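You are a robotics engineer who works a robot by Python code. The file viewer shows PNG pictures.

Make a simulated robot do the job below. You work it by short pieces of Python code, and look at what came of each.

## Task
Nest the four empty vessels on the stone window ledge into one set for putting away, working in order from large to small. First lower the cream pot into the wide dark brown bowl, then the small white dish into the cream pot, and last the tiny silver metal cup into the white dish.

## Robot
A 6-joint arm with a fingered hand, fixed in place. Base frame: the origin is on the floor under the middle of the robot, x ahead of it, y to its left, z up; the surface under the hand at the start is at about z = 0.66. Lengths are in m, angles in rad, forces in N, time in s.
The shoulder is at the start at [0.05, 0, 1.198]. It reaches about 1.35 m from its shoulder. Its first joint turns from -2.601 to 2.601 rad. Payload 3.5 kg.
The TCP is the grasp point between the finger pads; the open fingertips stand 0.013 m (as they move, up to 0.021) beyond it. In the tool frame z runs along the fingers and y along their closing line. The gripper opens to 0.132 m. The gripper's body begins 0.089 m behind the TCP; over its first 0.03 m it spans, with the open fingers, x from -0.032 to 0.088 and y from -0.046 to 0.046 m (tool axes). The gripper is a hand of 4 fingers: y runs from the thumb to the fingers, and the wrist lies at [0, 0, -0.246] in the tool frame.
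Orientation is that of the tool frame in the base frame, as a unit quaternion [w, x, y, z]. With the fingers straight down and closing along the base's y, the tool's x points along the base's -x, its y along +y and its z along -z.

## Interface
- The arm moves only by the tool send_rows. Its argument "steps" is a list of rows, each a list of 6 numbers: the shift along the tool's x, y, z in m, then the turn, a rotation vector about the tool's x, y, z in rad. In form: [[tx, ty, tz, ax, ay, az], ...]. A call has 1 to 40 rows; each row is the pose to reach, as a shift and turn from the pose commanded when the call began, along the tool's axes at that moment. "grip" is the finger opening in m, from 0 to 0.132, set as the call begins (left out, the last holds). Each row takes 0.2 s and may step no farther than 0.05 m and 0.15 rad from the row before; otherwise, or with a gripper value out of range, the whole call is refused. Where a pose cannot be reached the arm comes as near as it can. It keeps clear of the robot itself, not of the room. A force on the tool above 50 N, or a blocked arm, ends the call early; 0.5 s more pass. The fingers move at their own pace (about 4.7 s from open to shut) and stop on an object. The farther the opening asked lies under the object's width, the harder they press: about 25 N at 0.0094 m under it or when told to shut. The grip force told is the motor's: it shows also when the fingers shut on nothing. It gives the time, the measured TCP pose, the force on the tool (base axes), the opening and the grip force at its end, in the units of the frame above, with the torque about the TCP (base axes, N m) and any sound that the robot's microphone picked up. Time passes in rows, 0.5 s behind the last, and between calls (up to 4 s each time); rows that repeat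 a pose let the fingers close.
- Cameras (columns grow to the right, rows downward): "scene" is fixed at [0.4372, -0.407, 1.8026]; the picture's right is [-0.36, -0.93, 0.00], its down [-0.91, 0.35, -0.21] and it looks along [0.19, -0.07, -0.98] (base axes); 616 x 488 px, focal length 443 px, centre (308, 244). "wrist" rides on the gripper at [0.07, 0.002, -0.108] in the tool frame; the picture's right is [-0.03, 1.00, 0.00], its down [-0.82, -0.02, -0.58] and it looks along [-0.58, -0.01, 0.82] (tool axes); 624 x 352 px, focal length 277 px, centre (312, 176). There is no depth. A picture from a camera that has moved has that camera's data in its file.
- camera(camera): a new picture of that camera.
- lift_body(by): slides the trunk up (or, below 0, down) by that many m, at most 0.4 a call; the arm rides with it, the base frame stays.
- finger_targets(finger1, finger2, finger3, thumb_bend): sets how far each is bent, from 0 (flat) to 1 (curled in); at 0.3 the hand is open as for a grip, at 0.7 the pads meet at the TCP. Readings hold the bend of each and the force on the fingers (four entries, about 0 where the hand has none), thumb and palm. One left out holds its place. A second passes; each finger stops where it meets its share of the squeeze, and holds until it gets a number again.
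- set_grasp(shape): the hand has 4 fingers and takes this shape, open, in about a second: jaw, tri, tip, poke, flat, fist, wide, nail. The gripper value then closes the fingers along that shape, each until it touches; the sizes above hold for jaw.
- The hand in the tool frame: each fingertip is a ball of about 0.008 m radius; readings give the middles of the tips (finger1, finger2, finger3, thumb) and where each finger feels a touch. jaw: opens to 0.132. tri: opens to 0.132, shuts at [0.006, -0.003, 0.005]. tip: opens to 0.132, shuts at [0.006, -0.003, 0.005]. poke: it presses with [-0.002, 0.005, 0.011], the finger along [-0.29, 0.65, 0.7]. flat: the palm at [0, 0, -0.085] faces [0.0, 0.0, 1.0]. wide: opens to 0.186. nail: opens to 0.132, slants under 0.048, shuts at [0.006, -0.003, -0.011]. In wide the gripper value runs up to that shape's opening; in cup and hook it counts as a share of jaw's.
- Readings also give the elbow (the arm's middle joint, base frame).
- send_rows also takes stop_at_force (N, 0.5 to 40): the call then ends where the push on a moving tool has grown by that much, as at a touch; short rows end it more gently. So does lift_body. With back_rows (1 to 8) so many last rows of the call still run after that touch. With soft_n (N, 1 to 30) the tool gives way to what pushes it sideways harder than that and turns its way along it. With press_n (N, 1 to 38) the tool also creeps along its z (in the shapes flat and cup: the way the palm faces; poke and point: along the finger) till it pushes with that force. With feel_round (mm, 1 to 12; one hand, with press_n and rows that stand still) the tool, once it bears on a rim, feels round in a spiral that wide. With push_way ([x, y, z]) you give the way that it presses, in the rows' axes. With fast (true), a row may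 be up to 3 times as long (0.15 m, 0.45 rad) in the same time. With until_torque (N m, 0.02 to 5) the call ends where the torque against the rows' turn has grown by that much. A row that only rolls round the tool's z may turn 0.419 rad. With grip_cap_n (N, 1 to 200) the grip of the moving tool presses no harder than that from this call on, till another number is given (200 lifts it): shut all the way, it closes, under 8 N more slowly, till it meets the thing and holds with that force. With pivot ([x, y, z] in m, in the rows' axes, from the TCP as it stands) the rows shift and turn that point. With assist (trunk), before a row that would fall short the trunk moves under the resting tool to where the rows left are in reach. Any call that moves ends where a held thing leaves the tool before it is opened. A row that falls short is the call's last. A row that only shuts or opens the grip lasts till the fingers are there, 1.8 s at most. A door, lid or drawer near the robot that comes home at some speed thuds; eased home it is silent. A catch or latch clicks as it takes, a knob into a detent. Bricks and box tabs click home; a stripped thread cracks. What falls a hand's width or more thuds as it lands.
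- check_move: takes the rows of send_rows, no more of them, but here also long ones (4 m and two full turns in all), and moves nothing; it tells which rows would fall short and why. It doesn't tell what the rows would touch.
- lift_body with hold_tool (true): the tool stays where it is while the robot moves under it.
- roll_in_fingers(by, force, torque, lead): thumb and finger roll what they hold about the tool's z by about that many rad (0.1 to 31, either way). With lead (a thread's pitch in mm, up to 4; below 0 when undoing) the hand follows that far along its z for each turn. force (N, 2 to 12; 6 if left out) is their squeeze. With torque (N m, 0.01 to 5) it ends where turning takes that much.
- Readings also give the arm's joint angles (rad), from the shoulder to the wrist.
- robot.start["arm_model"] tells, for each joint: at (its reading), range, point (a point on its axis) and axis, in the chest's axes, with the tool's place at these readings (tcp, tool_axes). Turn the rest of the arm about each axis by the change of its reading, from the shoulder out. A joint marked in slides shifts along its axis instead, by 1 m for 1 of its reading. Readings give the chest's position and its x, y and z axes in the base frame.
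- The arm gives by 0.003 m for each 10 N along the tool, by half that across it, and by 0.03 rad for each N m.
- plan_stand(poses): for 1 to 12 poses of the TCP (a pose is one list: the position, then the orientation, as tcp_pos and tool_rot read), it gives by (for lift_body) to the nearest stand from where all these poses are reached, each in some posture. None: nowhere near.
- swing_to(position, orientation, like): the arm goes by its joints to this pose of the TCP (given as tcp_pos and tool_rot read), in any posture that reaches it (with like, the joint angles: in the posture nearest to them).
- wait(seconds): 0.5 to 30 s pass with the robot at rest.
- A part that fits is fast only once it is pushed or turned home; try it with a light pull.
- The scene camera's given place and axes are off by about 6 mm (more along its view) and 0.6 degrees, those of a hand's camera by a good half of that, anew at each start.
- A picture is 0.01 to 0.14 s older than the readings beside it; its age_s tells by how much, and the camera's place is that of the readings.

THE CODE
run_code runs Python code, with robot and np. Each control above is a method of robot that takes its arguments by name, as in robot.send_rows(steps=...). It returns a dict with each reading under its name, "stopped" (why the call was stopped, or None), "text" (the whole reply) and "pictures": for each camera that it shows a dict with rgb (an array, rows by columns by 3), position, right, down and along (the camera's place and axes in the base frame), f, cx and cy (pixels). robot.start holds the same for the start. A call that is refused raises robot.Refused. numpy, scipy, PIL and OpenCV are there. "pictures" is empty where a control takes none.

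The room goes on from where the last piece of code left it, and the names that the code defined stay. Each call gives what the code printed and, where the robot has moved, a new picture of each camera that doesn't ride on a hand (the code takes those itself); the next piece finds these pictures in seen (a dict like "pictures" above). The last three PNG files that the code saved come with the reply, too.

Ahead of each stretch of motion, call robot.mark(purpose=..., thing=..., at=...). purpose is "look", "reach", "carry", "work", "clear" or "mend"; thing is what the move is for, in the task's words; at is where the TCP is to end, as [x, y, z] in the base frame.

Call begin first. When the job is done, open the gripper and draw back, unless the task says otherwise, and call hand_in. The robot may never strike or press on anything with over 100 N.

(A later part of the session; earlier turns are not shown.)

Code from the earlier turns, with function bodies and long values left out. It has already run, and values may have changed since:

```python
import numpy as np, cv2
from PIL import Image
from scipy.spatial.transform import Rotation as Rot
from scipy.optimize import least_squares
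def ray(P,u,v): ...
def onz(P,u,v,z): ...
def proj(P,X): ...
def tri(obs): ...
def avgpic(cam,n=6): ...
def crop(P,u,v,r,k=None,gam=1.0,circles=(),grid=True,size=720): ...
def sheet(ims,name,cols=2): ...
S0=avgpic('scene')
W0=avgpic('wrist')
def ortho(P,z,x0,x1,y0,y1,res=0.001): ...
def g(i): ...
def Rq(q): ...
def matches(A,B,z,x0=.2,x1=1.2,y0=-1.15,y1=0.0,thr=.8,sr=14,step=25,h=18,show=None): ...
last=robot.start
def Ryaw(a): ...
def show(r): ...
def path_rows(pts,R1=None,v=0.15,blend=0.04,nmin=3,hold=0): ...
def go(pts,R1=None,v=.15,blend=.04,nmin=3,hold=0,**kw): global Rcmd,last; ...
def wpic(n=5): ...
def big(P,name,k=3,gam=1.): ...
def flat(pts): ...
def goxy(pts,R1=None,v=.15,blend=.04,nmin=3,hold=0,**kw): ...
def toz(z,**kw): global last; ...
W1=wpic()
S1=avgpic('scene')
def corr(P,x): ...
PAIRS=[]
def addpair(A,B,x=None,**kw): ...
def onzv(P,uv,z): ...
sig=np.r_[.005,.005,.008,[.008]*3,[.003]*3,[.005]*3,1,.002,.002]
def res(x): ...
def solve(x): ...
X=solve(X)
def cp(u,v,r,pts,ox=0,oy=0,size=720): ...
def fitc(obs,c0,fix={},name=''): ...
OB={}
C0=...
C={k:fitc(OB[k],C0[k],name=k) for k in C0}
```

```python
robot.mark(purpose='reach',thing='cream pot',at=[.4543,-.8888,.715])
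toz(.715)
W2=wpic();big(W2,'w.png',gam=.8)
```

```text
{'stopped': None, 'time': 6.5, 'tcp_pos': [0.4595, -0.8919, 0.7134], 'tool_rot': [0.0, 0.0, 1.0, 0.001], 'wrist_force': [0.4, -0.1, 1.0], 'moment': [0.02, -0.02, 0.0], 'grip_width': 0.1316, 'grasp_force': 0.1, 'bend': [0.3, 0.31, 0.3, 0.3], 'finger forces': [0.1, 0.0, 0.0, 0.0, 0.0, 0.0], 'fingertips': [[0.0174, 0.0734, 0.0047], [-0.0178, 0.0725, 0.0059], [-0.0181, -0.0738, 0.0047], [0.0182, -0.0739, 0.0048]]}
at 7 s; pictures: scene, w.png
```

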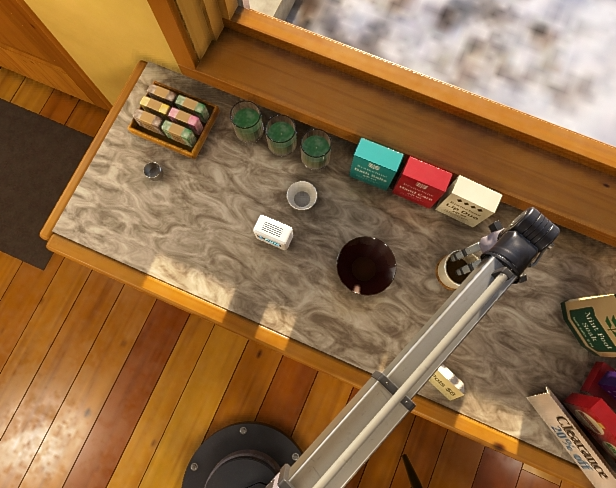

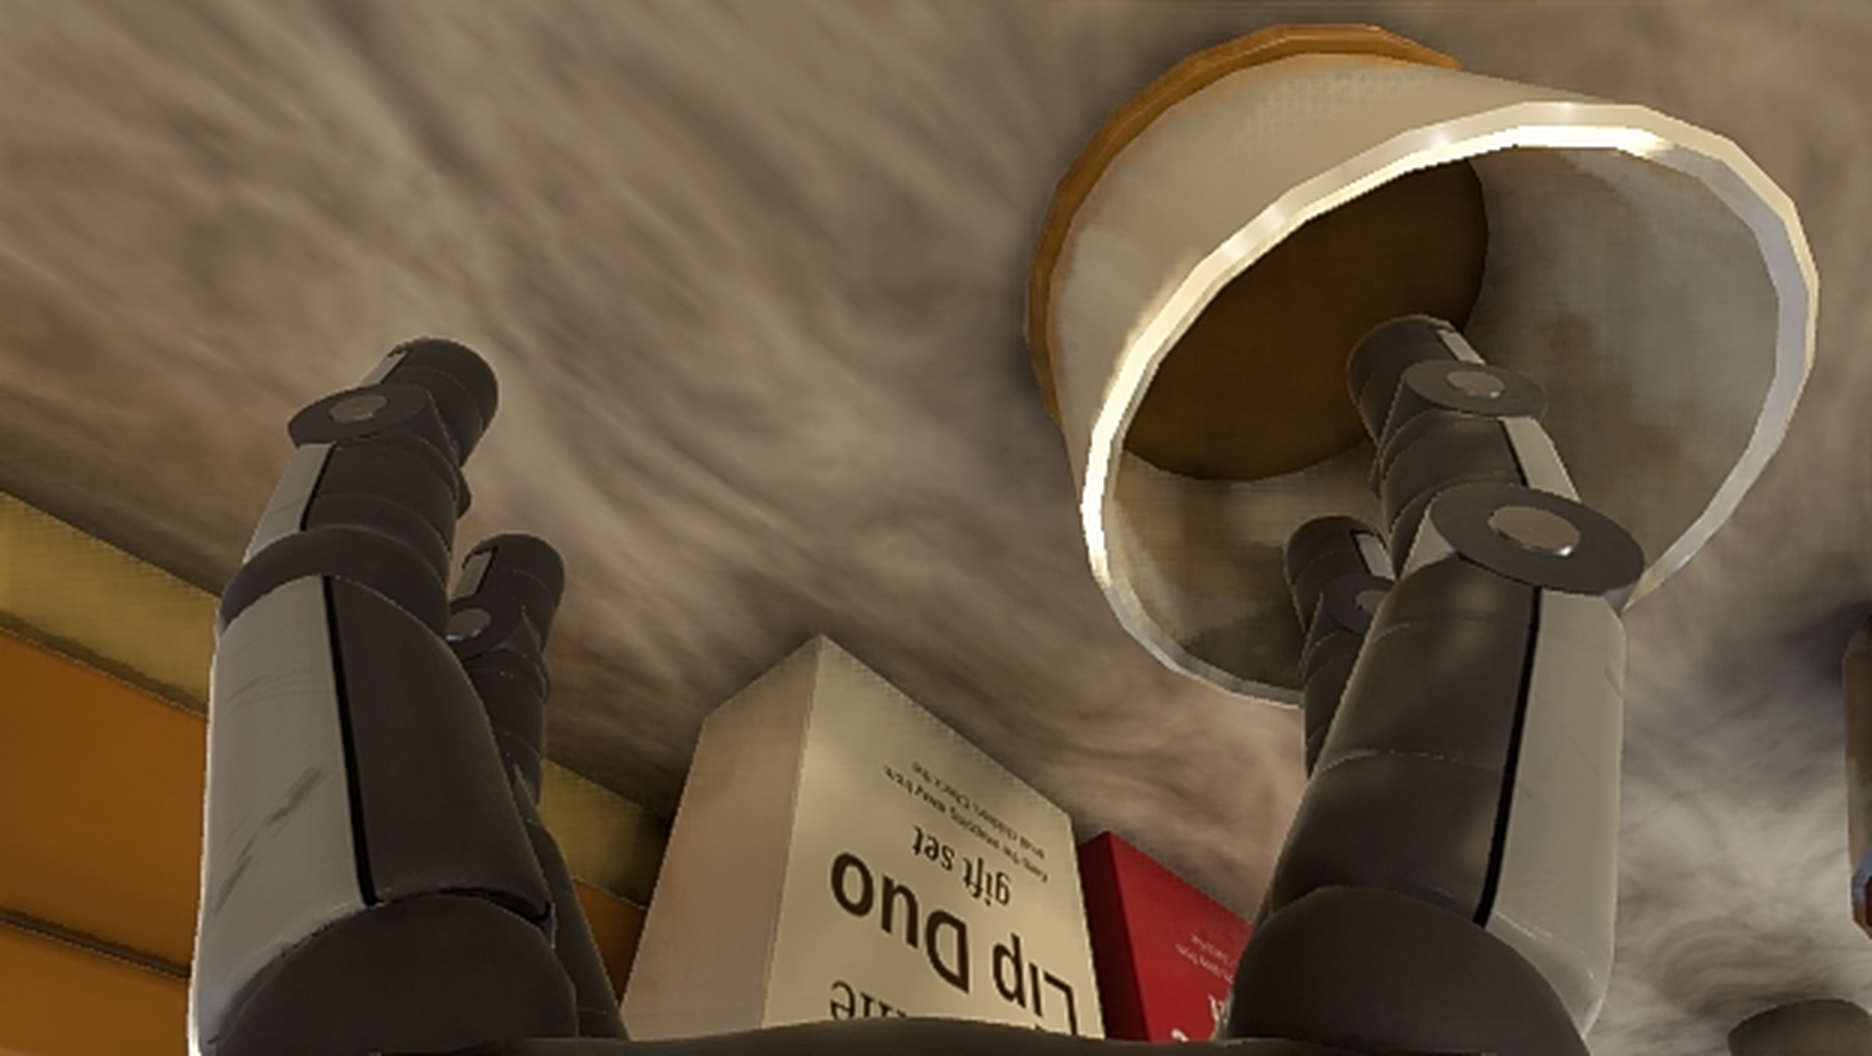

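```python
print(last['text'])
S2=avgpic('scene')
OB2out=[(W2,np.array([(1082,500),(1100,415),(1200,265),(1370,150),(1530,100),(1720,137),(1790,200),(1820,280),(1810,390),(1760,510),(1650,595),(1280,707),(1170,672),(1100,590)])/3)]
OB2in=[(W2,np.array([(1108,500),(1130,430),(1230,290),(1385,187),(1530,148),(1690,175),(1750,235),(1778,300),(1770,400),(1725,500),(1660,565),(1280,690),(1180,650),(1115,580)])/3)]
OB2fl=[(W2,np.array([(1135,455),(1230,481),(1330,460),(1470,310),(1488,230),(1468,165)])/3)]
OB2b=[(W2,np.array([(1025,320),(1055,190),(1150,85),(1260,28),(1370,25)])/3)]
co=fitc(OB2out,[.46,-.83,.7255,.045],{2:.7255},'out');ci=fitc(OB2in,[.46,-.83,.7255,.04],{2:.7255},'in');cf=fitc(OB2fl,[.46,-.83,.666,.04],{2:.666},'floor');fitc(OB2b,[.46,-.83,.66,.04],{2:.660},'base')
d=np.abs(S2['rgb'].astype(int)-S1['rgb']).max(2)
sheet([crop(S2,465,265,45,circles=[co]),crop(S1,465,265,45,circles=[C['pot_out']]),Image.fromarray(np.clip(d*4,0,255).astype(np.uint8))],'a.png')
```

```text
time: 6.5
tcp_pos: [0.4595, -0.8919, 0.7134]
tool_rot: [0.0, 0.0, 1.0, 0.001]
wrist_force: [0.4, -0.1, 1.0]
moment: [0.02, -0.02, 0.0]
grip_width: 0.1316
grasp_force: 0.1
shape: jaw
bend: [0.3, 0.31, 0.3, 0.3]
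finger forces: [0.1, 0.0, 0.0, 0.0, 0.0, 0.0]
fingertips: [[0.0174, 0.0734, 0.0047], [-0.0178, 0.0725, 0.0059], [-0.0181, -0.0738, 0.0047], [0.0182, -0.0739, 0.0048]]
joint angles: [1.141, 0.0, 0.218, 0.284, 0.002, -1.573, -2.71]
elbow: [0.4166, -0.8017, 0.962]
trunk travel left (down, up): [-0.626, 0.344]
chest position: [0.0004, 0.0009, 0.9604]
chest axes: [[1.0, 0.0, 0.0], [0.0, 1.0, 0.0], [0.0, 0.0, 1.0]]
out [ 0.4537 -0.8223  0.7255  0.0472] rms mm 0.77
in [ 0.4541 -0.8226  0.7255  0.0429] rms mm 0.54
floor [ 0.4521 -0.8241  0.666   0.0392] rms mm 0.28
base [ 0.4514 -0.8243  0.66    0.0476] rms mm 0.22
at 7 s; pictures: a.png
```

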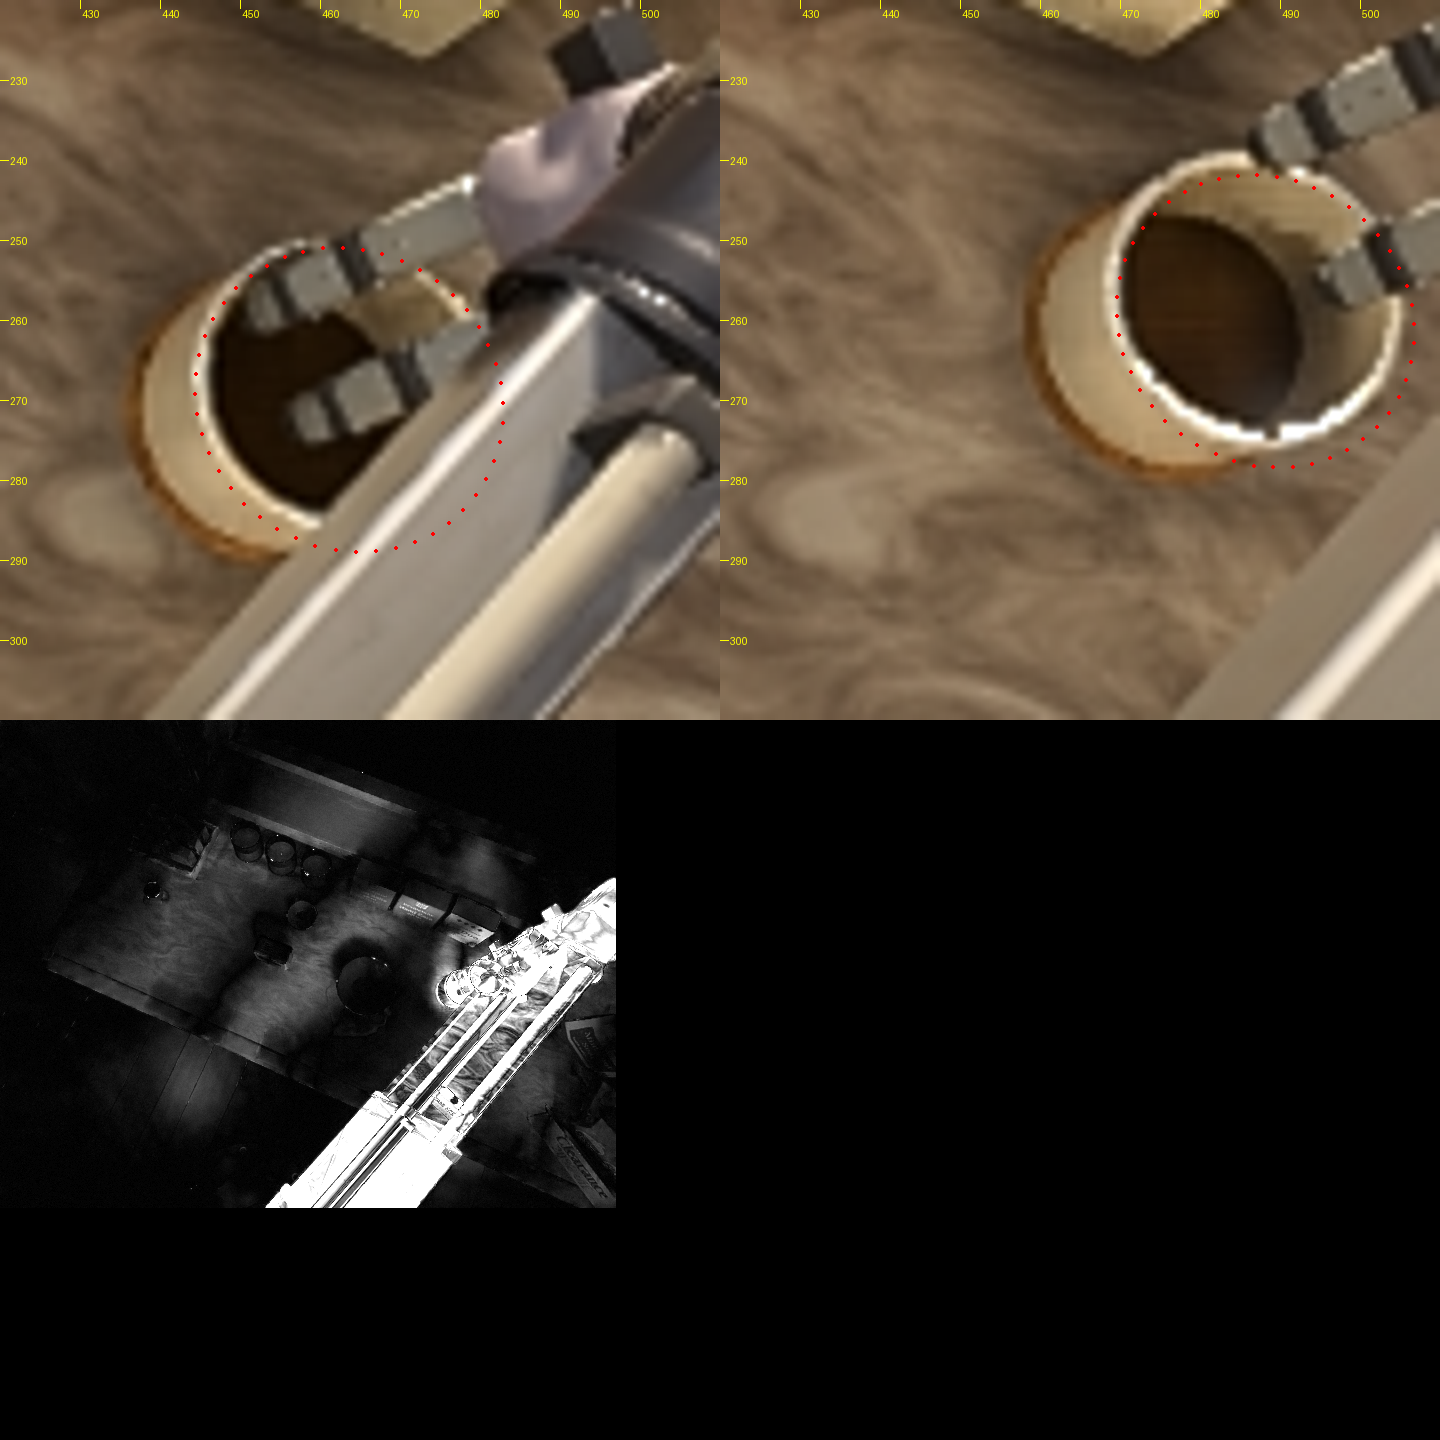

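```python
robot.mark(purpose='mend',thing='cream pot',at=[.452,-.8242,.715])
toz(.754)
assert last['stopped'] is None and last['tcp_pos'][2]>.748
goxy([[.452,-.8242]],v=.09)
W3=wpic();big(W3,'w.png',gam=.8)
```

```text
{'stopped': None, 'time': 7.6, 'tcp_pos': [0.4598, -0.8927, 0.7551], 'tool_rot': [0.0, 0.0, 1.0, 0.0], 'wrist_force': [-0.2, -0.7, -0.3], 'moment': [0.02, 0.01, -0.01], 'grip_width': 0.132, 'grasp_force': 0.0, 'bend': [0.3, 0.3, 0.3, 0.3], 'finger forces': [0.0, 0.1, 0.0, 0.0, 0.0, 0.0], 'fingertips': [[0.0174, 0.0734, 0.0047], [-0.018, 0.0748, 0.0044], [-0.0181, -0.0738, 0.0047], [0.0182, -0.0739, 0.0048]]}
every row is in reach
fingertips at the last pose, as now bent (base frame): [[0.434, -0.75, 0.75], [0.47, -0.75, 0.75], [0.47, -0.898, 0.75], [0.434, -0.898, 0.75]]
{'stopped': None, 'time': 9.0, 'tcp_pos': [0.4512, -0.8231, 0.7548], 'tool_rot': [0.0, 0.0, 1.0, 0.0], 'wrist_force': [0.0, -0.6, -1.0], 'moment': [-0.01, 0.01, -0.02], 'grip_width': 0.132, 'grasp_force': 0.2, 'bend': [0.3, 0.3, 0.3, 0.3], 'finger forces': [0.0, 0.0, 0.0, 0.0, 0.0, 0.0], 'fingertips': [[0.0174, 0.0734, 0.0047], [-0.018, 0.0748, 0.0044], [-0.0181, -0.0738, 0.0047], [0.0182, -0.0739, 0.0048]]}
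joints allow a turn about the tool's z of [5.585, -0.175]
at 9 s; pictures: scene, w.png
```

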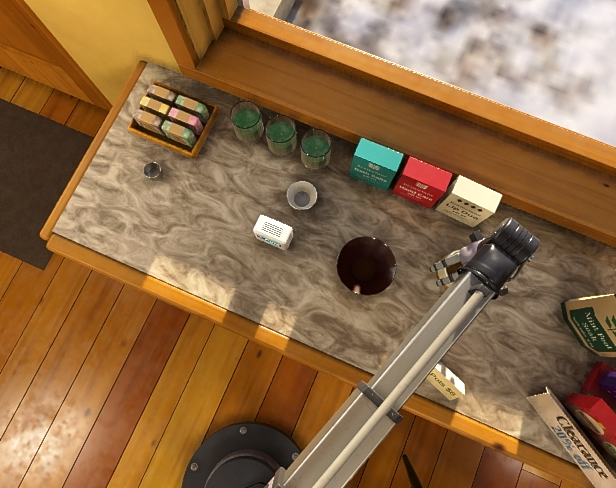

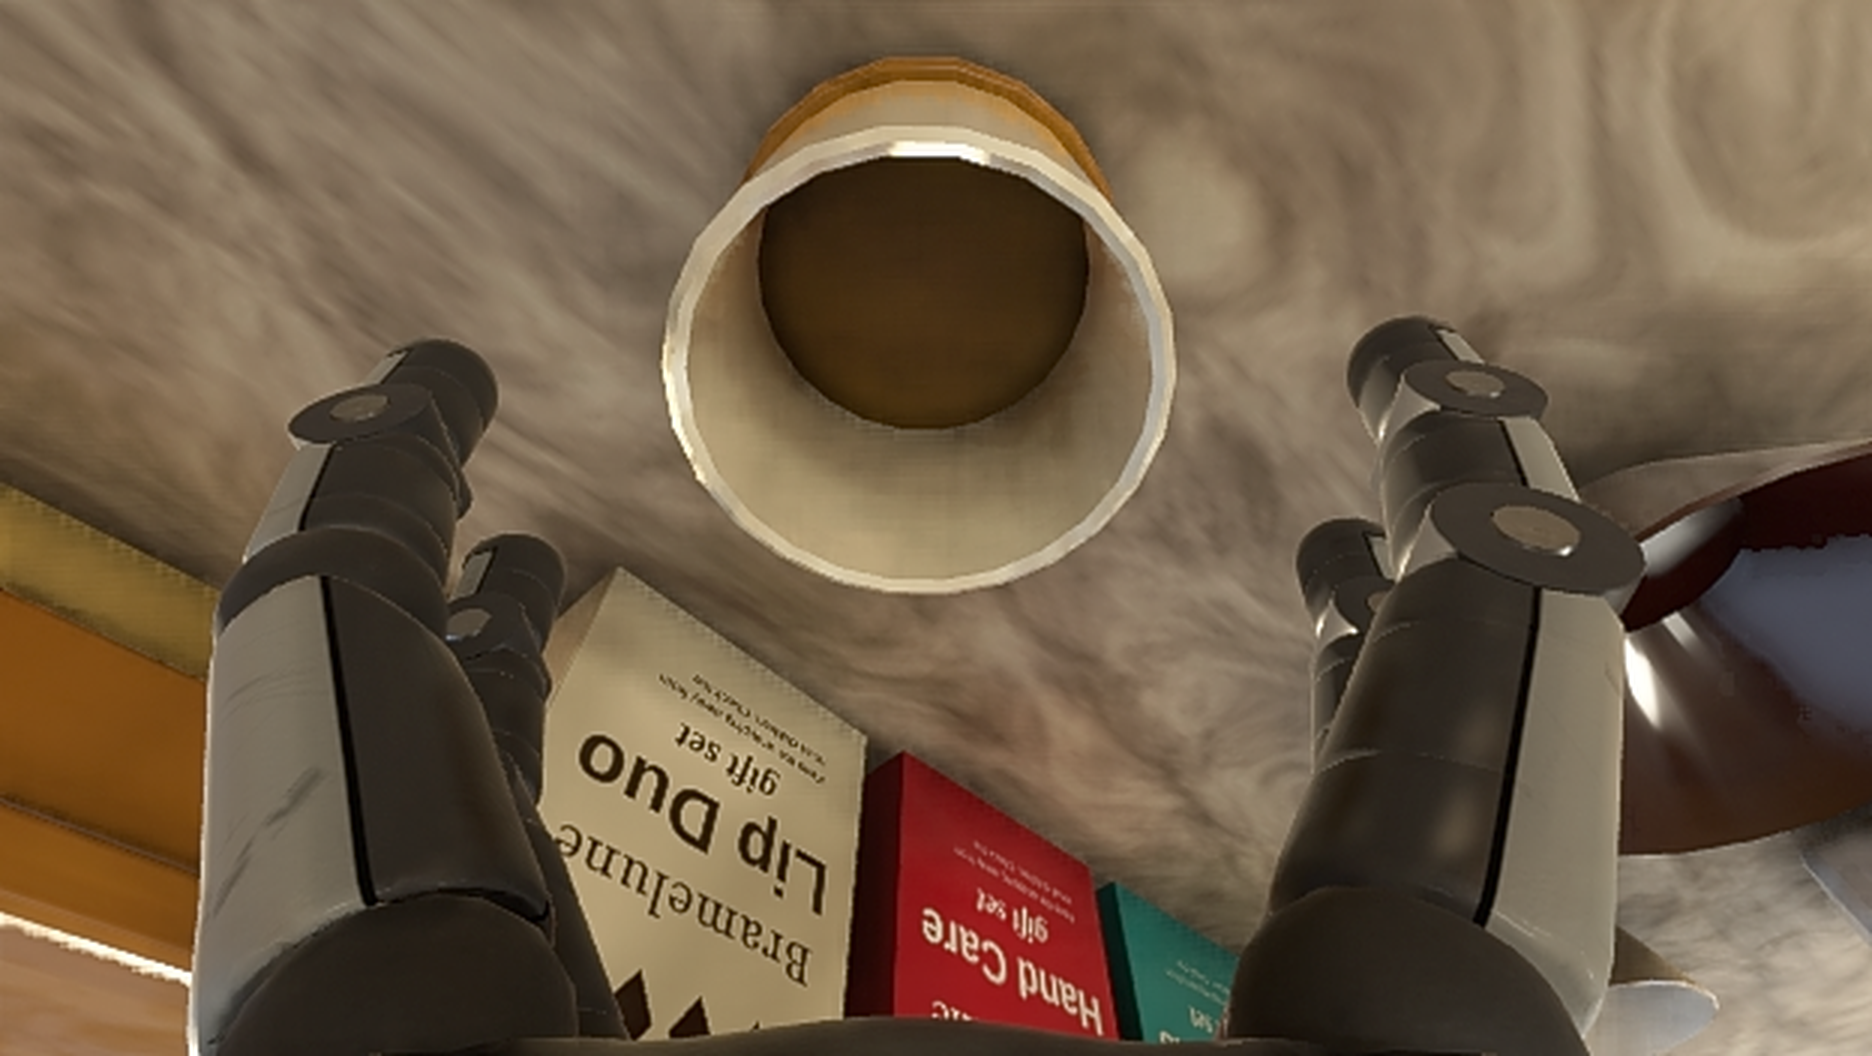

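```python
for A,B in((S1,W2),(S1,W3),(W1,W3),(W2,W3),(W1,W2)): addpair(A,B,X,thr=.9,sr=6,step=20)
TIPS=[(W3,0,np.array([(1346,375),(1362,335),(1410,316),(1445,322)])/3),(W3,1,np.array([(1296,560),(1312,527),(1350,518)])/3),(W3,2,np.array([(565,575),(552,543),(515,533),(485,541)])/3),(W3,3,np.array([(498,392),(482,355),(438,338),(405,346)])/3)]
res0=res
def restip(x):
    r=[]
    for P,i,uv in TIPS:
        Q=corr(P,x);c=P['tcp']+P['R']@P['tips'][i]
        for u,v in uv:
            o,d=ray(Q,u,v);r.append(np.linalg.norm(np.cross(c-o,d))-.008)
    return np.array(r)
X=solve(X);print((restip(X)*1000).round(1))
def res(x): return np.r_[res0(x),restip(x)/.0005]
X=solve(X);print((restip(X)*1000).round(1))
OB3out=[(W3,np.array([(661,365),(692,245),(790,160),(930,124),(1060,160),(1150,250),(1177,360),(1145,480),(1040,570),(925,595),(800,572),(700,490)])/3)]
OB3in=[(W3,np.array([(686,365),(715,262),(800,186),(930,157),(1045,190),(1125,268),(1152,360),(1125,470),(1030,555),(925,579),(810,557),(718,478)])/3)]
OB3fl=[(W3,np.array([(757,265),(790,365),(920,430),(1050,370),(1088,265)])/3)]
co=fitc(OB2out+OB3out,[.46,-.83,.7255,.045],name='out');ci=fitc(OB2in+OB3in,[.46,-.83,.7255,.04],name='in');cf=fitc(OB2fl+OB3fl,[.46,-.83,.666,.04],name='floor')
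C={k:fitc(OB[k],C0[k],name=k) for k in C0}
robot.mark(purpose='reach',thing='cream pot',at=[.452,-.8242,.716])
toz(.717,stop_at_force=5)
W4=wpic();big(W4,'w.png',k=2,gam=.8)
```

```text
matches 4
matches 31
matches 31
matches 5
matches 3
[-4.400e-03 -9.000e-04 -3.300e-03  3.800e-03  4.500e-03  1.160e-02
 -1.300e-03  1.000e-04 -6.000e-04 -1.600e-03  5.000e-04 -3.500e-03
  6.569e-01  2.000e-04 -4.400e-03] median mm 0.22249200088725332
sd [0.0036 0.0028 0.0036 0.0018 0.0008 0.0003 0.0031 0.0026 0.0029 0.0005
 0.0007 0.0003 0.003  0.0019 0.002 ]
[ 4.1  2.1 -1.9 -4.1  5.   2.7 -1.6  0.9 -1.  -3.3 -2.8  1.1 -1.3 -4.
 -3.8]
[-9.600e-03  1.100e-03 -6.000e-04  3.500e-03  4.400e-03  1.160e-02
  4.100e-03  2.300e-03 -3.500e-03 -1.500e-03  3.000e-04 -3.500e-03
  6.599e-01 -0.000e+00 -4.900e-03] median mm 0.22701352903498065
sd [0.002  0.0014 0.0023 0.0018 0.0008 0.0003 0.0005 0.0004 0.0007 0.0005
 0.0007 0.0003 0.0007 0.0019 0.002 ]
[-0.5  0.4  0.8  1.2  0.6  0.5 -0.4  0.1  0.1 -0.6 -0.3 -0.2  0.  -0.2
 -0.3]
out [ 0.4465 -0.8239  0.7321  0.0456] rms mm 0.79
in [ 0.4466 -0.8241  0.732   0.0414] rms mm 0.77
floor [ 0.4464 -0.8244  0.6704  0.0392] rms mm 0.5
pot_out [ 0.4494 -0.8894  0.729   0.0459] rms mm 0.34
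pot_in [ 0.4492 -0.8894  0.7304  0.0407] rms mm 0.42
pot_floor [ 0.4484 -0.8896  0.6689  0.0399] rms mm 0.27
bowl_rim [ 0.5398 -0.6089  0.7158  0.0741] rms mm 0.54
bowl_floor [ 0.5399 -0.6085  0.6633  0.0314] rms mm 0.47
dish_rim [ 0.7756 -0.528   0.693   0.0401] rms mm 0.35
dish_floor [ 0.7757 -0.5282  0.6621  0.0218] rms mm 0.35
cup_rim [ 0.9908 -0.1821  0.6892  0.0229] rms mm 0.87
cup_base [ 0.9909 -0.1812  0.6583  0.0207] rms mm 0.47
{'stopped': None, 'time': 11.8, 'tcp_pos': [0.4509, -0.8222, 0.7196], 'tool_rot': [0.0, 0.0, 1.0, 0.0], 'wrist_force': [0.0, -0.3, 1.4], 'moment': [-0.02, -0.01, 0.02], 'grip_width': 0.132, 'grasp_force': 0.0, 'bend': [0.3, 0.3, 0.3, 0.3], 'finger forces': [0.1, 0.0, 0.0, 0.0, 0.0, 0.1], 'fingertips': [[0.0174, 0.0734, 0.0047], [-0.018, 0.0748, 0.0044], [-0.0181, -0.0738, 0.0047], [0.0182, -0.0739, 0.0048]]}
at 12 s; pictures: scene, w.png
```

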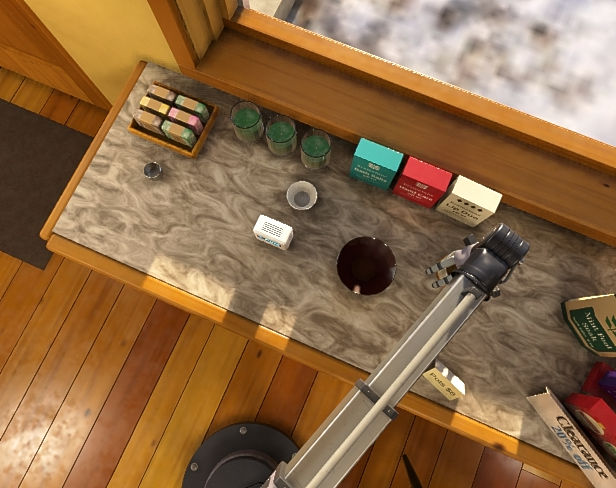

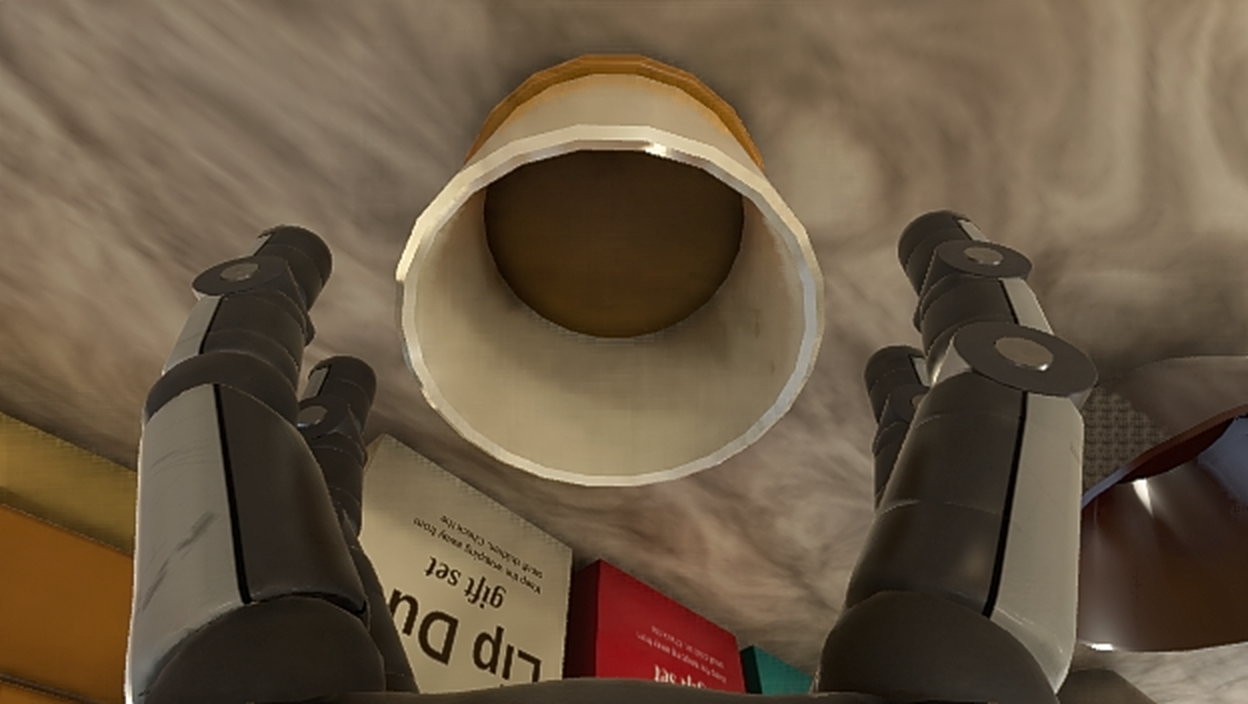

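```python
goxy([[.4468,-.8237]],grip=.074,grip_cap_n=20,hold=7)
print(last['text'])
W5=wpic();big(W5,'w.png',gam=.7)
```

```text
every row is in reach
fingertips at the last pose, as now bent (base frame): [[0.43, -0.751, 0.712], [0.466, -0.751, 0.712], [0.466, -0.899, 0.712], [0.43, -0.899, 0.712]]
{'stopped': None, 'time': 14.3, 'tcp_pos': [0.4492, -0.8255, 0.7176], 'tool_rot': [0.0, 0.0, 1.0, 0.0], 'wrist_force': [-0.3, -0.2, 0.3], 'moment': [-0.03, -0.01, -0.01], 'grip_width': 0.0779, 'grasp_force': 10.3, 'bend': [0.47, 0.48, 0.46, 0.46], 'finger forces': [8.6, 7.7, 9.8, 0.0, 5.8, 0.1], 'fingertips': [[0.0182, 0.0448, 0.0049], [-0.0183, 0.0442, 0.0049], [-0.0189, -0.0483, 0.0049], [0.019, -0.0498, 0.0058]]}
mean force [-0.23, 0.19, 0.05]
touch [[0.0164, 0.0411, 0.0046], [-0.0163, 0.0392, 0.0049], [-0.0157, -0.043, 0.005], [0.0162, -0.0437, 0.0021]]
joints allow a turn about the tool's z of [5.585, -0.175]
time: 14.3
tcp_pos: [0.4492, -0.8255, 0.7176]
tool_rot: [0.0, 0.0, 1.0, 0.0]
wrist_force: [-0.3, -0.2, 0.3]
mean force: [-0.23, 0.19, 0.05]
moment: [-0.03, -0.01, -0.01]
grip_width: 0.0779
grasp_force: 10.3
shape: jaw
bend: [0.47, 0.48, 0.46, 0.46]
finger forces: [8.6, 7.7, 9.8, 0.0, 5.8, 0.1]
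fingertips: [[0.0182, 0.0448, 0.0049], [-0.0183, 0.0442, 0.0049], [-0.0189, -0.0483, 0.0049], [0.019, -0.0498, 0.0058]]
touch: [[0.0164, 0.0411, 0.0046], [-0.0163, 0.0392, 0.0049], [-0.0157, -0.043, 0.005], [0.0162, -0.0437, 0.0021]]
joint angles: [1.121, 0.0, 0.187, 0.25, 0.0, -1.571, -2.691]
elbow: [0.4048, -0.735, 0.9633]
joints allow a turn about the tool's z of: [5.585, -0.175]
trunk travel left (down, up): [-0.629, 0.341]
chest position: [-0.0005, -0.0012, 0.9646]
chest axes: [[1.0, 0.0, -0.0001], [0.0, 1.0, 0.0001], [0.0001, -0.0001, 1.0]]
at 14 s; pictures: scene, w.png
```

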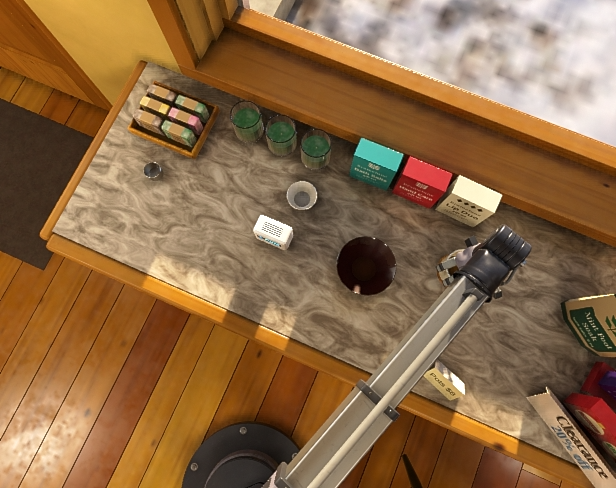

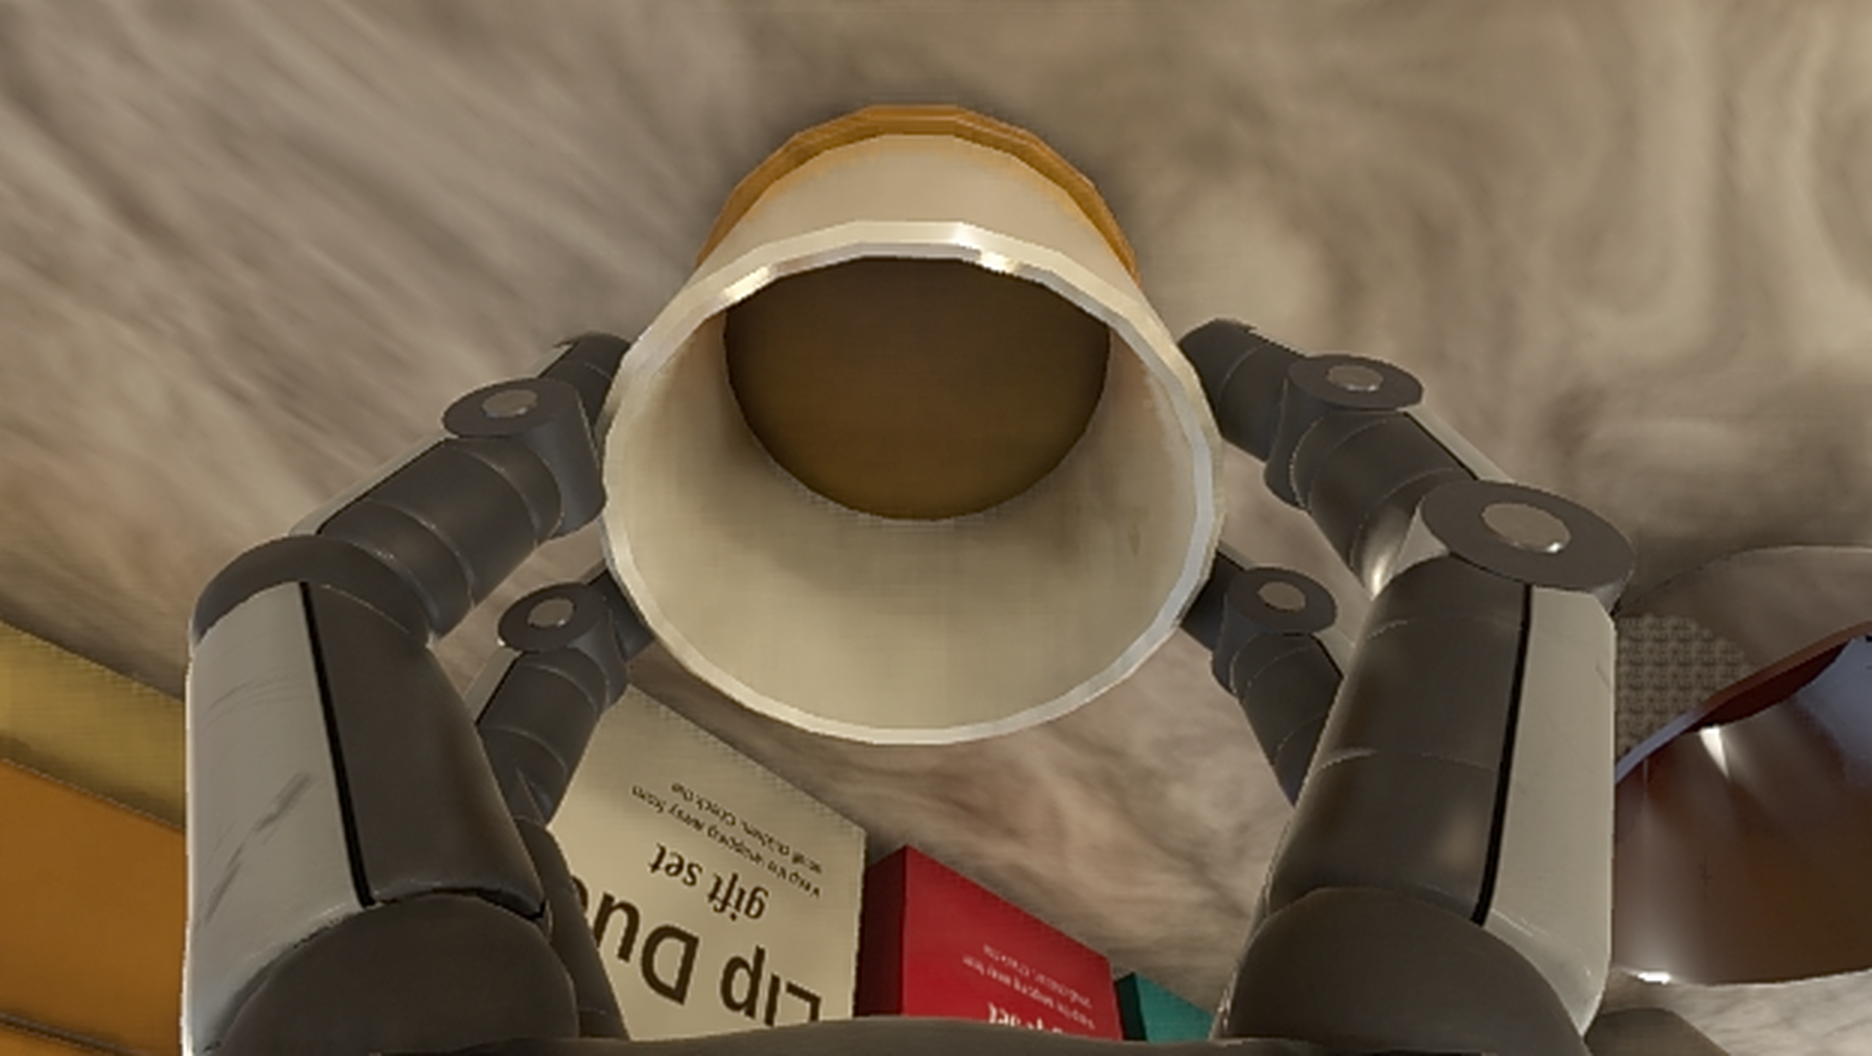

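```python
robot.mark(purpose='carry',thing='cream pot',at=[.5398,-.6066,.74])
toz(.795)
assert last['stopped'] is None and last['grasp_force']>5
goxy([[.5398,-.6066]],v=.13)
W6=wpic();big(W6,'w.png',gam=.7);S6=avgpic('scene')
print(last['joint angles'],last['trunk travel left (down, up)'])
```

```text
{'stopped': None, 'time': 15.7, 'tcp_pos': [0.4478, -0.825, 0.795], 'tool_rot': [0.0, 0.0, 1.0, 0.0], 'wrist_force': [-0.1, -0.3, -1.5], 'moment': [0.01, 0.03, 0.0], 'grip_width': 0.0779, 'grasp_force': 10.1, 'bend': [0.47, 0.48, 0.46, 0.46], 'finger forces': [8.5, 7.7, 9.8, 0.1, 5.8, 0.0], 'fingertips': [[0.0182, 0.0448, 0.0049], [-0.0183, 0.0442, 0.0049], [-0.0189, -0.0483, 0.0049], [0.019, -0.0498, 0.0058]]}
touch [[0.0159, 0.041, 0.0046], [-0.0163, 0.0392, 0.0056], [-0.0164, -0.0429, 0.0046], [0.0159, -0.0441, 0.0029]]
every row is in reach
fingertips at the last pose, as now bent (base frame): [[0.522, -0.561, 0.79], [0.558, -0.562, 0.79], [0.558, -0.654, 0.79], [0.521, -0.655, 0.789]]
{'stopped': None, 'time': 18.3, 'tcp_pos': [0.5396, -0.6075, 0.7948], 'tool_rot': [0.0, 0.0, 1.0, 0.0], 'wrist_force': [0.1, -0.2, -2.6], 'moment': [0.02, 0.0, 0.02], 'grip_width': 0.0779, 'grasp_force': 9.9, 'bend': [0.47, 0.48, 0.46, 0.46], 'finger forces': [8.6, 7.6, 9.7, 0.0, 5.7, 0.0], 'fingertips': [[0.0182, 0.0448, 0.0049], [-0.0183, 0.0442, 0.0049], [-0.0189, -0.0483, 0.0049], [0.019, -0.0498, 0.0058]]}
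touch [[0.0161, 0.0411, 0.0049], [-0.0157, 0.0393, 0.005], [-0.0154, -0.043, 0.0046], [0.0163, -0.0444, 0.0029]]
joints allow a turn about the tool's z of [5.411, -0.524]
[0.892, 0.0, 0.12, 0.18, 0.0, -1.571, -2.463] [-0.706, 0.264]
at 18 s; pictures: scene, w.png
```

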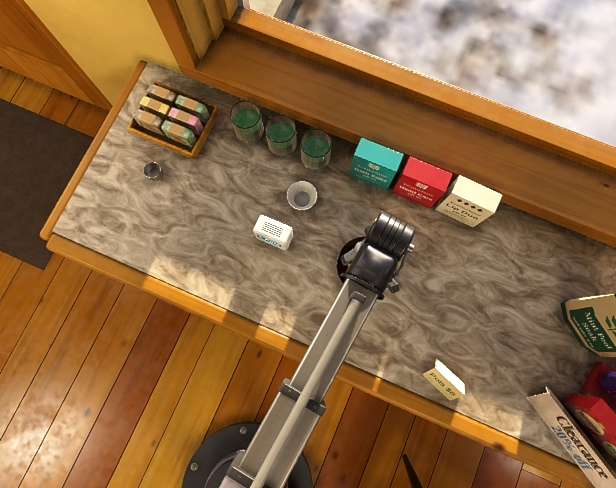

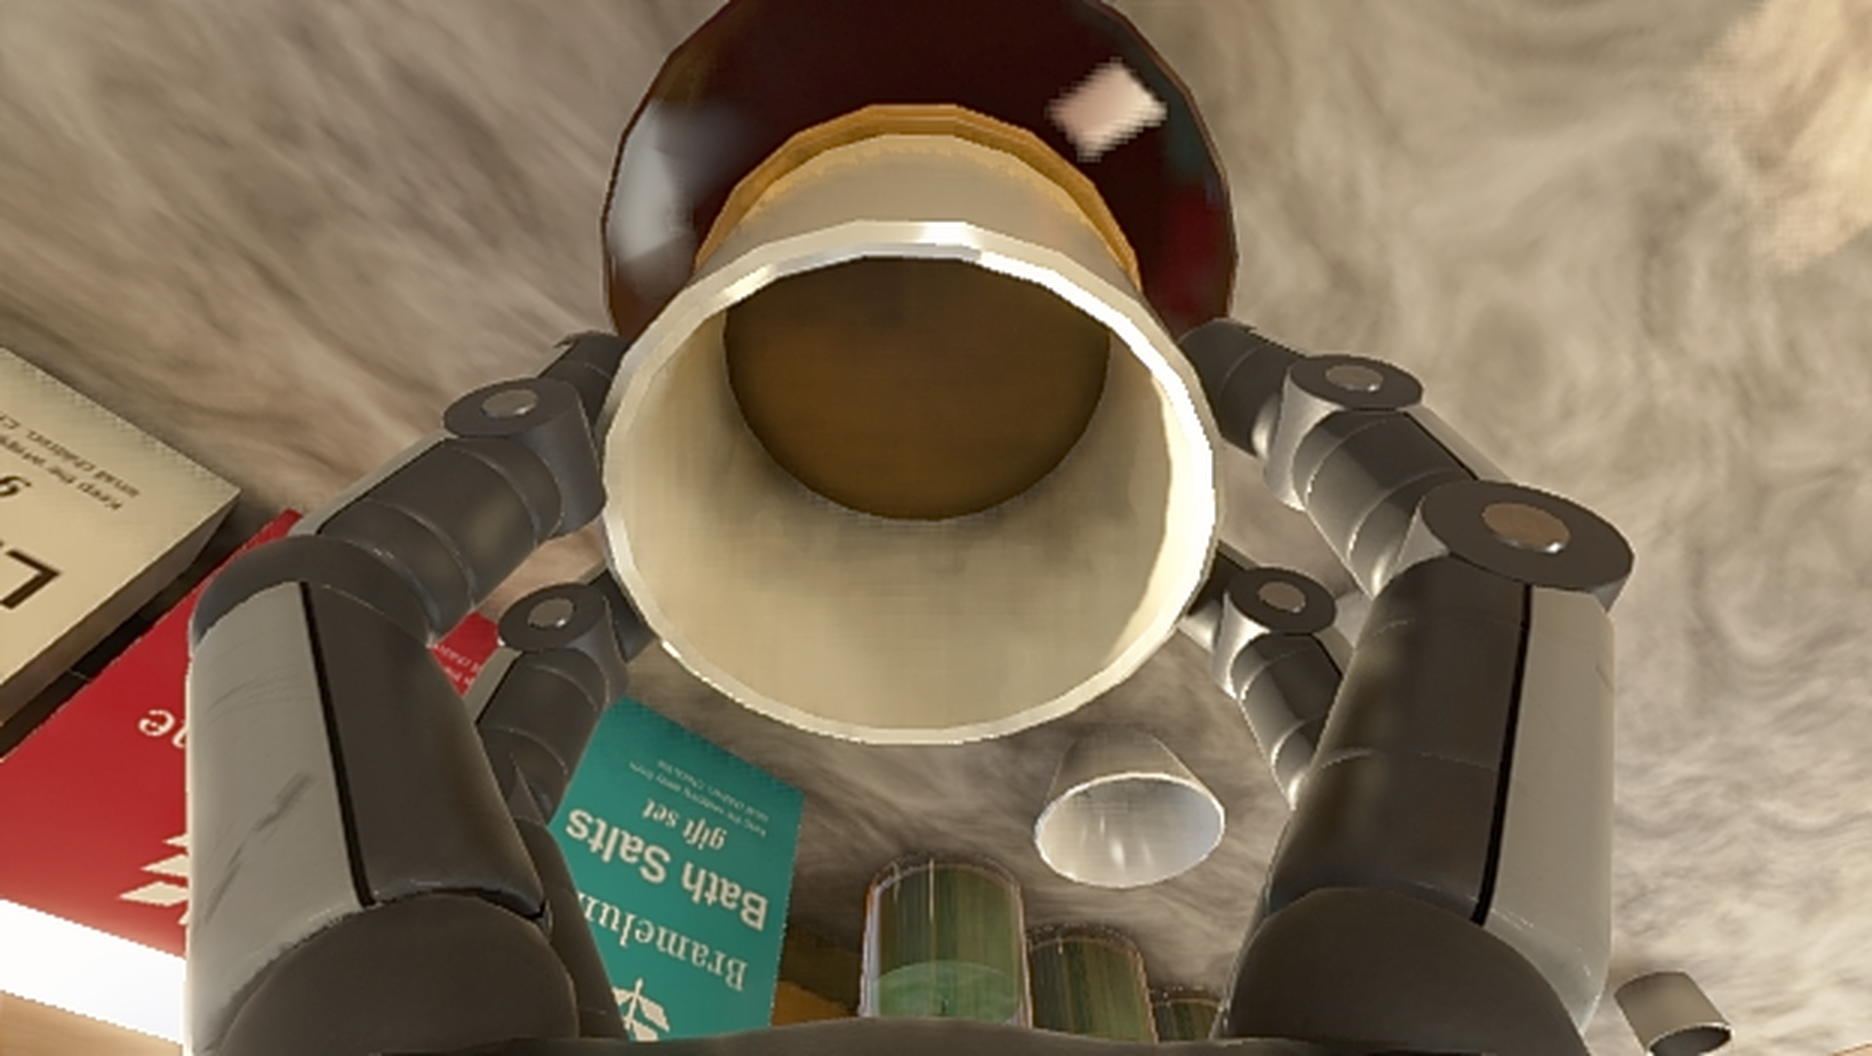

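```python
b6=[(W6,np.array([(728,0),(665,58),(620,140),(600,232),(605,310),(1113,0),(1175,58),(1220,135),(1239,228),(1232,305)])/3)]
fitc(b6,[.54,-.608,.716,.074],{2:.716},'bowl');fitc(b6,[.54,-.608,.716,.074],{3:.0741},'bowl')
o6=[(W6,np.array([(603,490),(612,385),(682,295),(770,245),(860,222),(965,221),(1065,248),(1150,302),(1210,385),(1226,475),(1212,565),(1160,645),(1080,708),(985,740),(885,745),(790,724),(700,675),(635,600)])/3)]
fitc(o6,[.54,-.608,.81,.0456],{3:.0456},'pot rim')
f6=[(W6,np.array([(724,335),(745,425),(820,497),(920,521),(1020,492),(1090,415),(1110,335)])/3)]
fitc(f6,[.54,-.608,.75,.0392],{3:.0392},'pot floor')
p6=[(W6,np.array([(697,262),(733,190),(795,132),(870,104),(955,103),(1035,130),(1097,188),(1138,262)])/3)]
fitc(p6,[.54,-.608,.74,.047],{2:.741},'pot base')
sheet([crop(W6,377,268,40,gam=.9),crop(W6,556,330,24,gam=.9)],'a.png')
```

```text
bowl [ 0.5393 -0.6068  0.716   0.0742] rms mm 0.43
bowl [ 0.5392 -0.6068  0.7162  0.0741] rms mm 0.43
pot rim [ 0.5378 -0.6064  0.807   0.0456] rms mm 0.47
pot floor [ 0.5368 -0.6074  0.7474  0.0392] rms mm 0.3
pot base [ 0.5365 -0.6068  0.741   0.0474] rms mm 0.18
at 18 s; pictures: a.png
```

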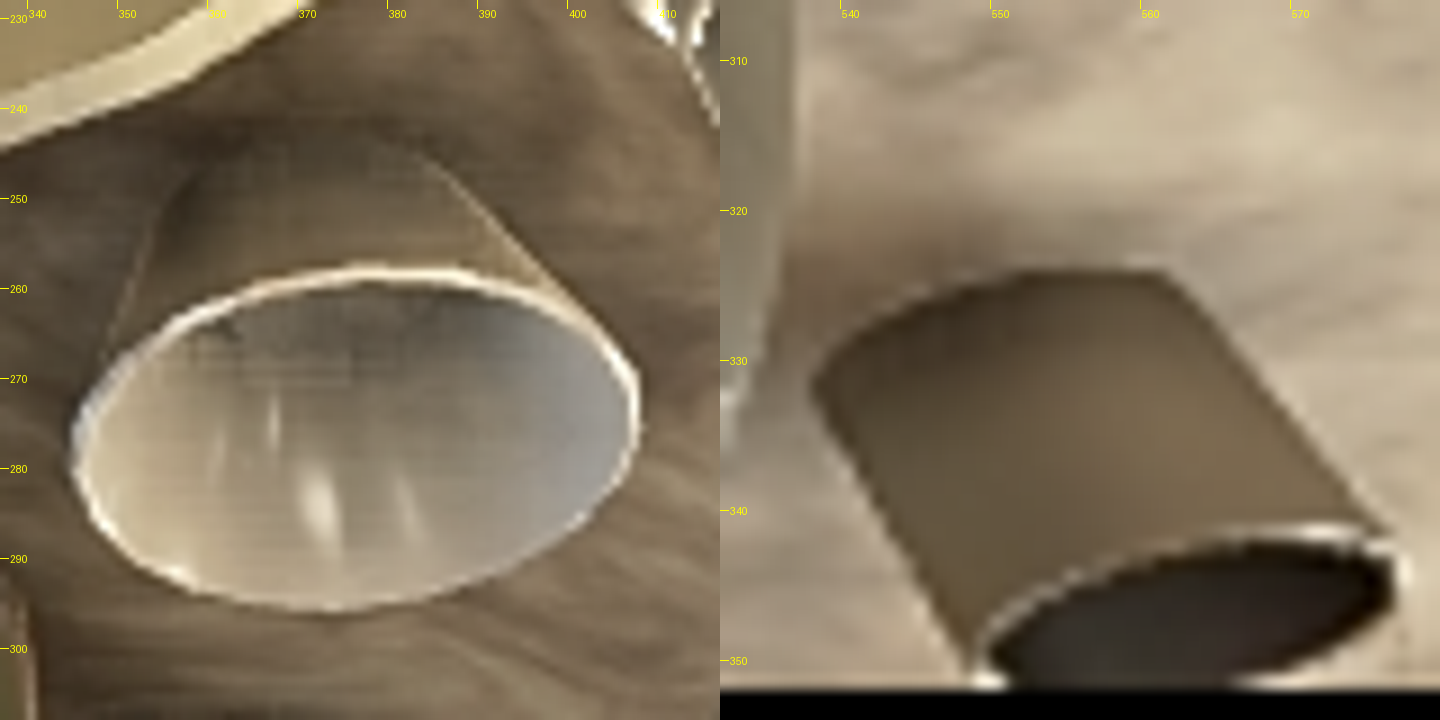

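```python
goxy([[last['tcp_pos'][0]+.0024,last['tcp_pos'][1]]],nmin=1)
toz(.722,stop_at_force=2.5)
print(last['text'])
W7=wpic();big(W7,'w.png',gam=.7)
```

```text
every row is in reach
fingertips at the last pose, as now bent (base frame): [[0.524, -0.561, 0.79], [0.56, -0.562, 0.79], [0.56, -0.654, 0.79], [0.523, -0.655, 0.789]]
{'stopped': None, 'time': 18.9, 'tcp_pos': [0.5428, -0.6075, 0.794], 'tool_rot': [0.0, 0.0, 1.0, 0.0], 'wrist_force': [0.3, -0.7, -2.4], 'moment': [0.01, 0.01, -0.01], 'grip_width': 0.0779, 'grasp_force': 10.0, 'bend': [0.47, 0.48, 0.46, 0.46], 'finger forces': [8.6, 7.5, 9.7, 0.0, 5.7, 0.1], 'fingertips': [[0.0182, 0.0448, 0.0049], [-0.0183, 0.0442, 0.0049], [-0.0189, -0.0483, 0.0049], [0.019, -0.0498, 0.0058]]}
touch [[0.0156, 0.0409, 0.0049], [-0.0155, 0.0391, 0.0056], [-0.016, -0.0434, 0.0048], [0.0161, -0.0448, 0.0026]]
joints allow a turn about the tool's z of [5.411, -0.524]
{'stopped': 'the force on the tool changed by as much as was asked; the commanded pose is now the measured one', 'time': 22.9, 'tcp_pos': [0.5411, -0.6067, 0.7378], 'tool_rot': [0.0, 0.0, 1.0, 0.0], 'wrist_force': [-0.1, -0.2, -1.2], 'moment': [0.0, 0.0, 0.03], 'grip_width': 0.0779, 'grasp_force': 9.5, 'bend': [0.47, 0.48, 0.46, 0.46], 'finger forces': [8.5, 7.6, 10.1, 0.0, 5.9, 0.1], 'fingertips': [[0.0182, 0.0448, 0.0049], [-0.0183, 0.0442, 0.0049], [-0.0189, -0.0483, 0.0049], [0.0177, -0.0493, 0.005]]}
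touch [[0.0163, 0.0407, 0.0049], [-0.016, 0.0383, 0.0055], [-0.0162, -0.0429, 0.0055], [0.016, -0.0435, 0.0032]]
time: 22.9
tcp_pos: [0.5411, -0.6067, 0.7378]
tool_rot: [0.0, 0.0, 1.0, 0.0]
wrist_force: [-0.1, -0.2, -1.2]
moment: [0.0, 0.0, 0.03]
grip_width: 0.0779
grasp_force: 9.5
shape: jaw
bend: [0.47, 0.48, 0.46, 0.46]
finger forces: [8.5, 7.6, 10.1, 0.0, 5.9, 0.1]
fingertips: [[0.0182, 0.0448, 0.0049], [-0.0183, 0.0442, 0.0049], [-0.0189, -0.0483, 0.0049], [0.0177, -0.0493, 0.005]]
touch: [[0.0163, 0.0407, 0.0049], [-0.016, 0.0383, 0.0055], [-0.0162, -0.0429, 0.0055], [0.016, -0.0435, 0.0032]]
joint angles: [0.89, 0.0, 0.12, 0.18, 0.0, -1.571, -2.461]
elbow: [0.4772, -0.5276, 0.9827]
trunk travel left (down, up): [-0.649, 0.321]
chest position: [0.0001, 0.0007, 0.9847]
chest axes: [[1.0, 0.0, 0.0001], [0.0, 1.0, -0.0001], [-0.0001, 0.0001, 1.0]]
stopped: the force on the tool changed by as much as was asked; the commanded pose is now the measured one
at 23 s; pictures: scene, w.png
```

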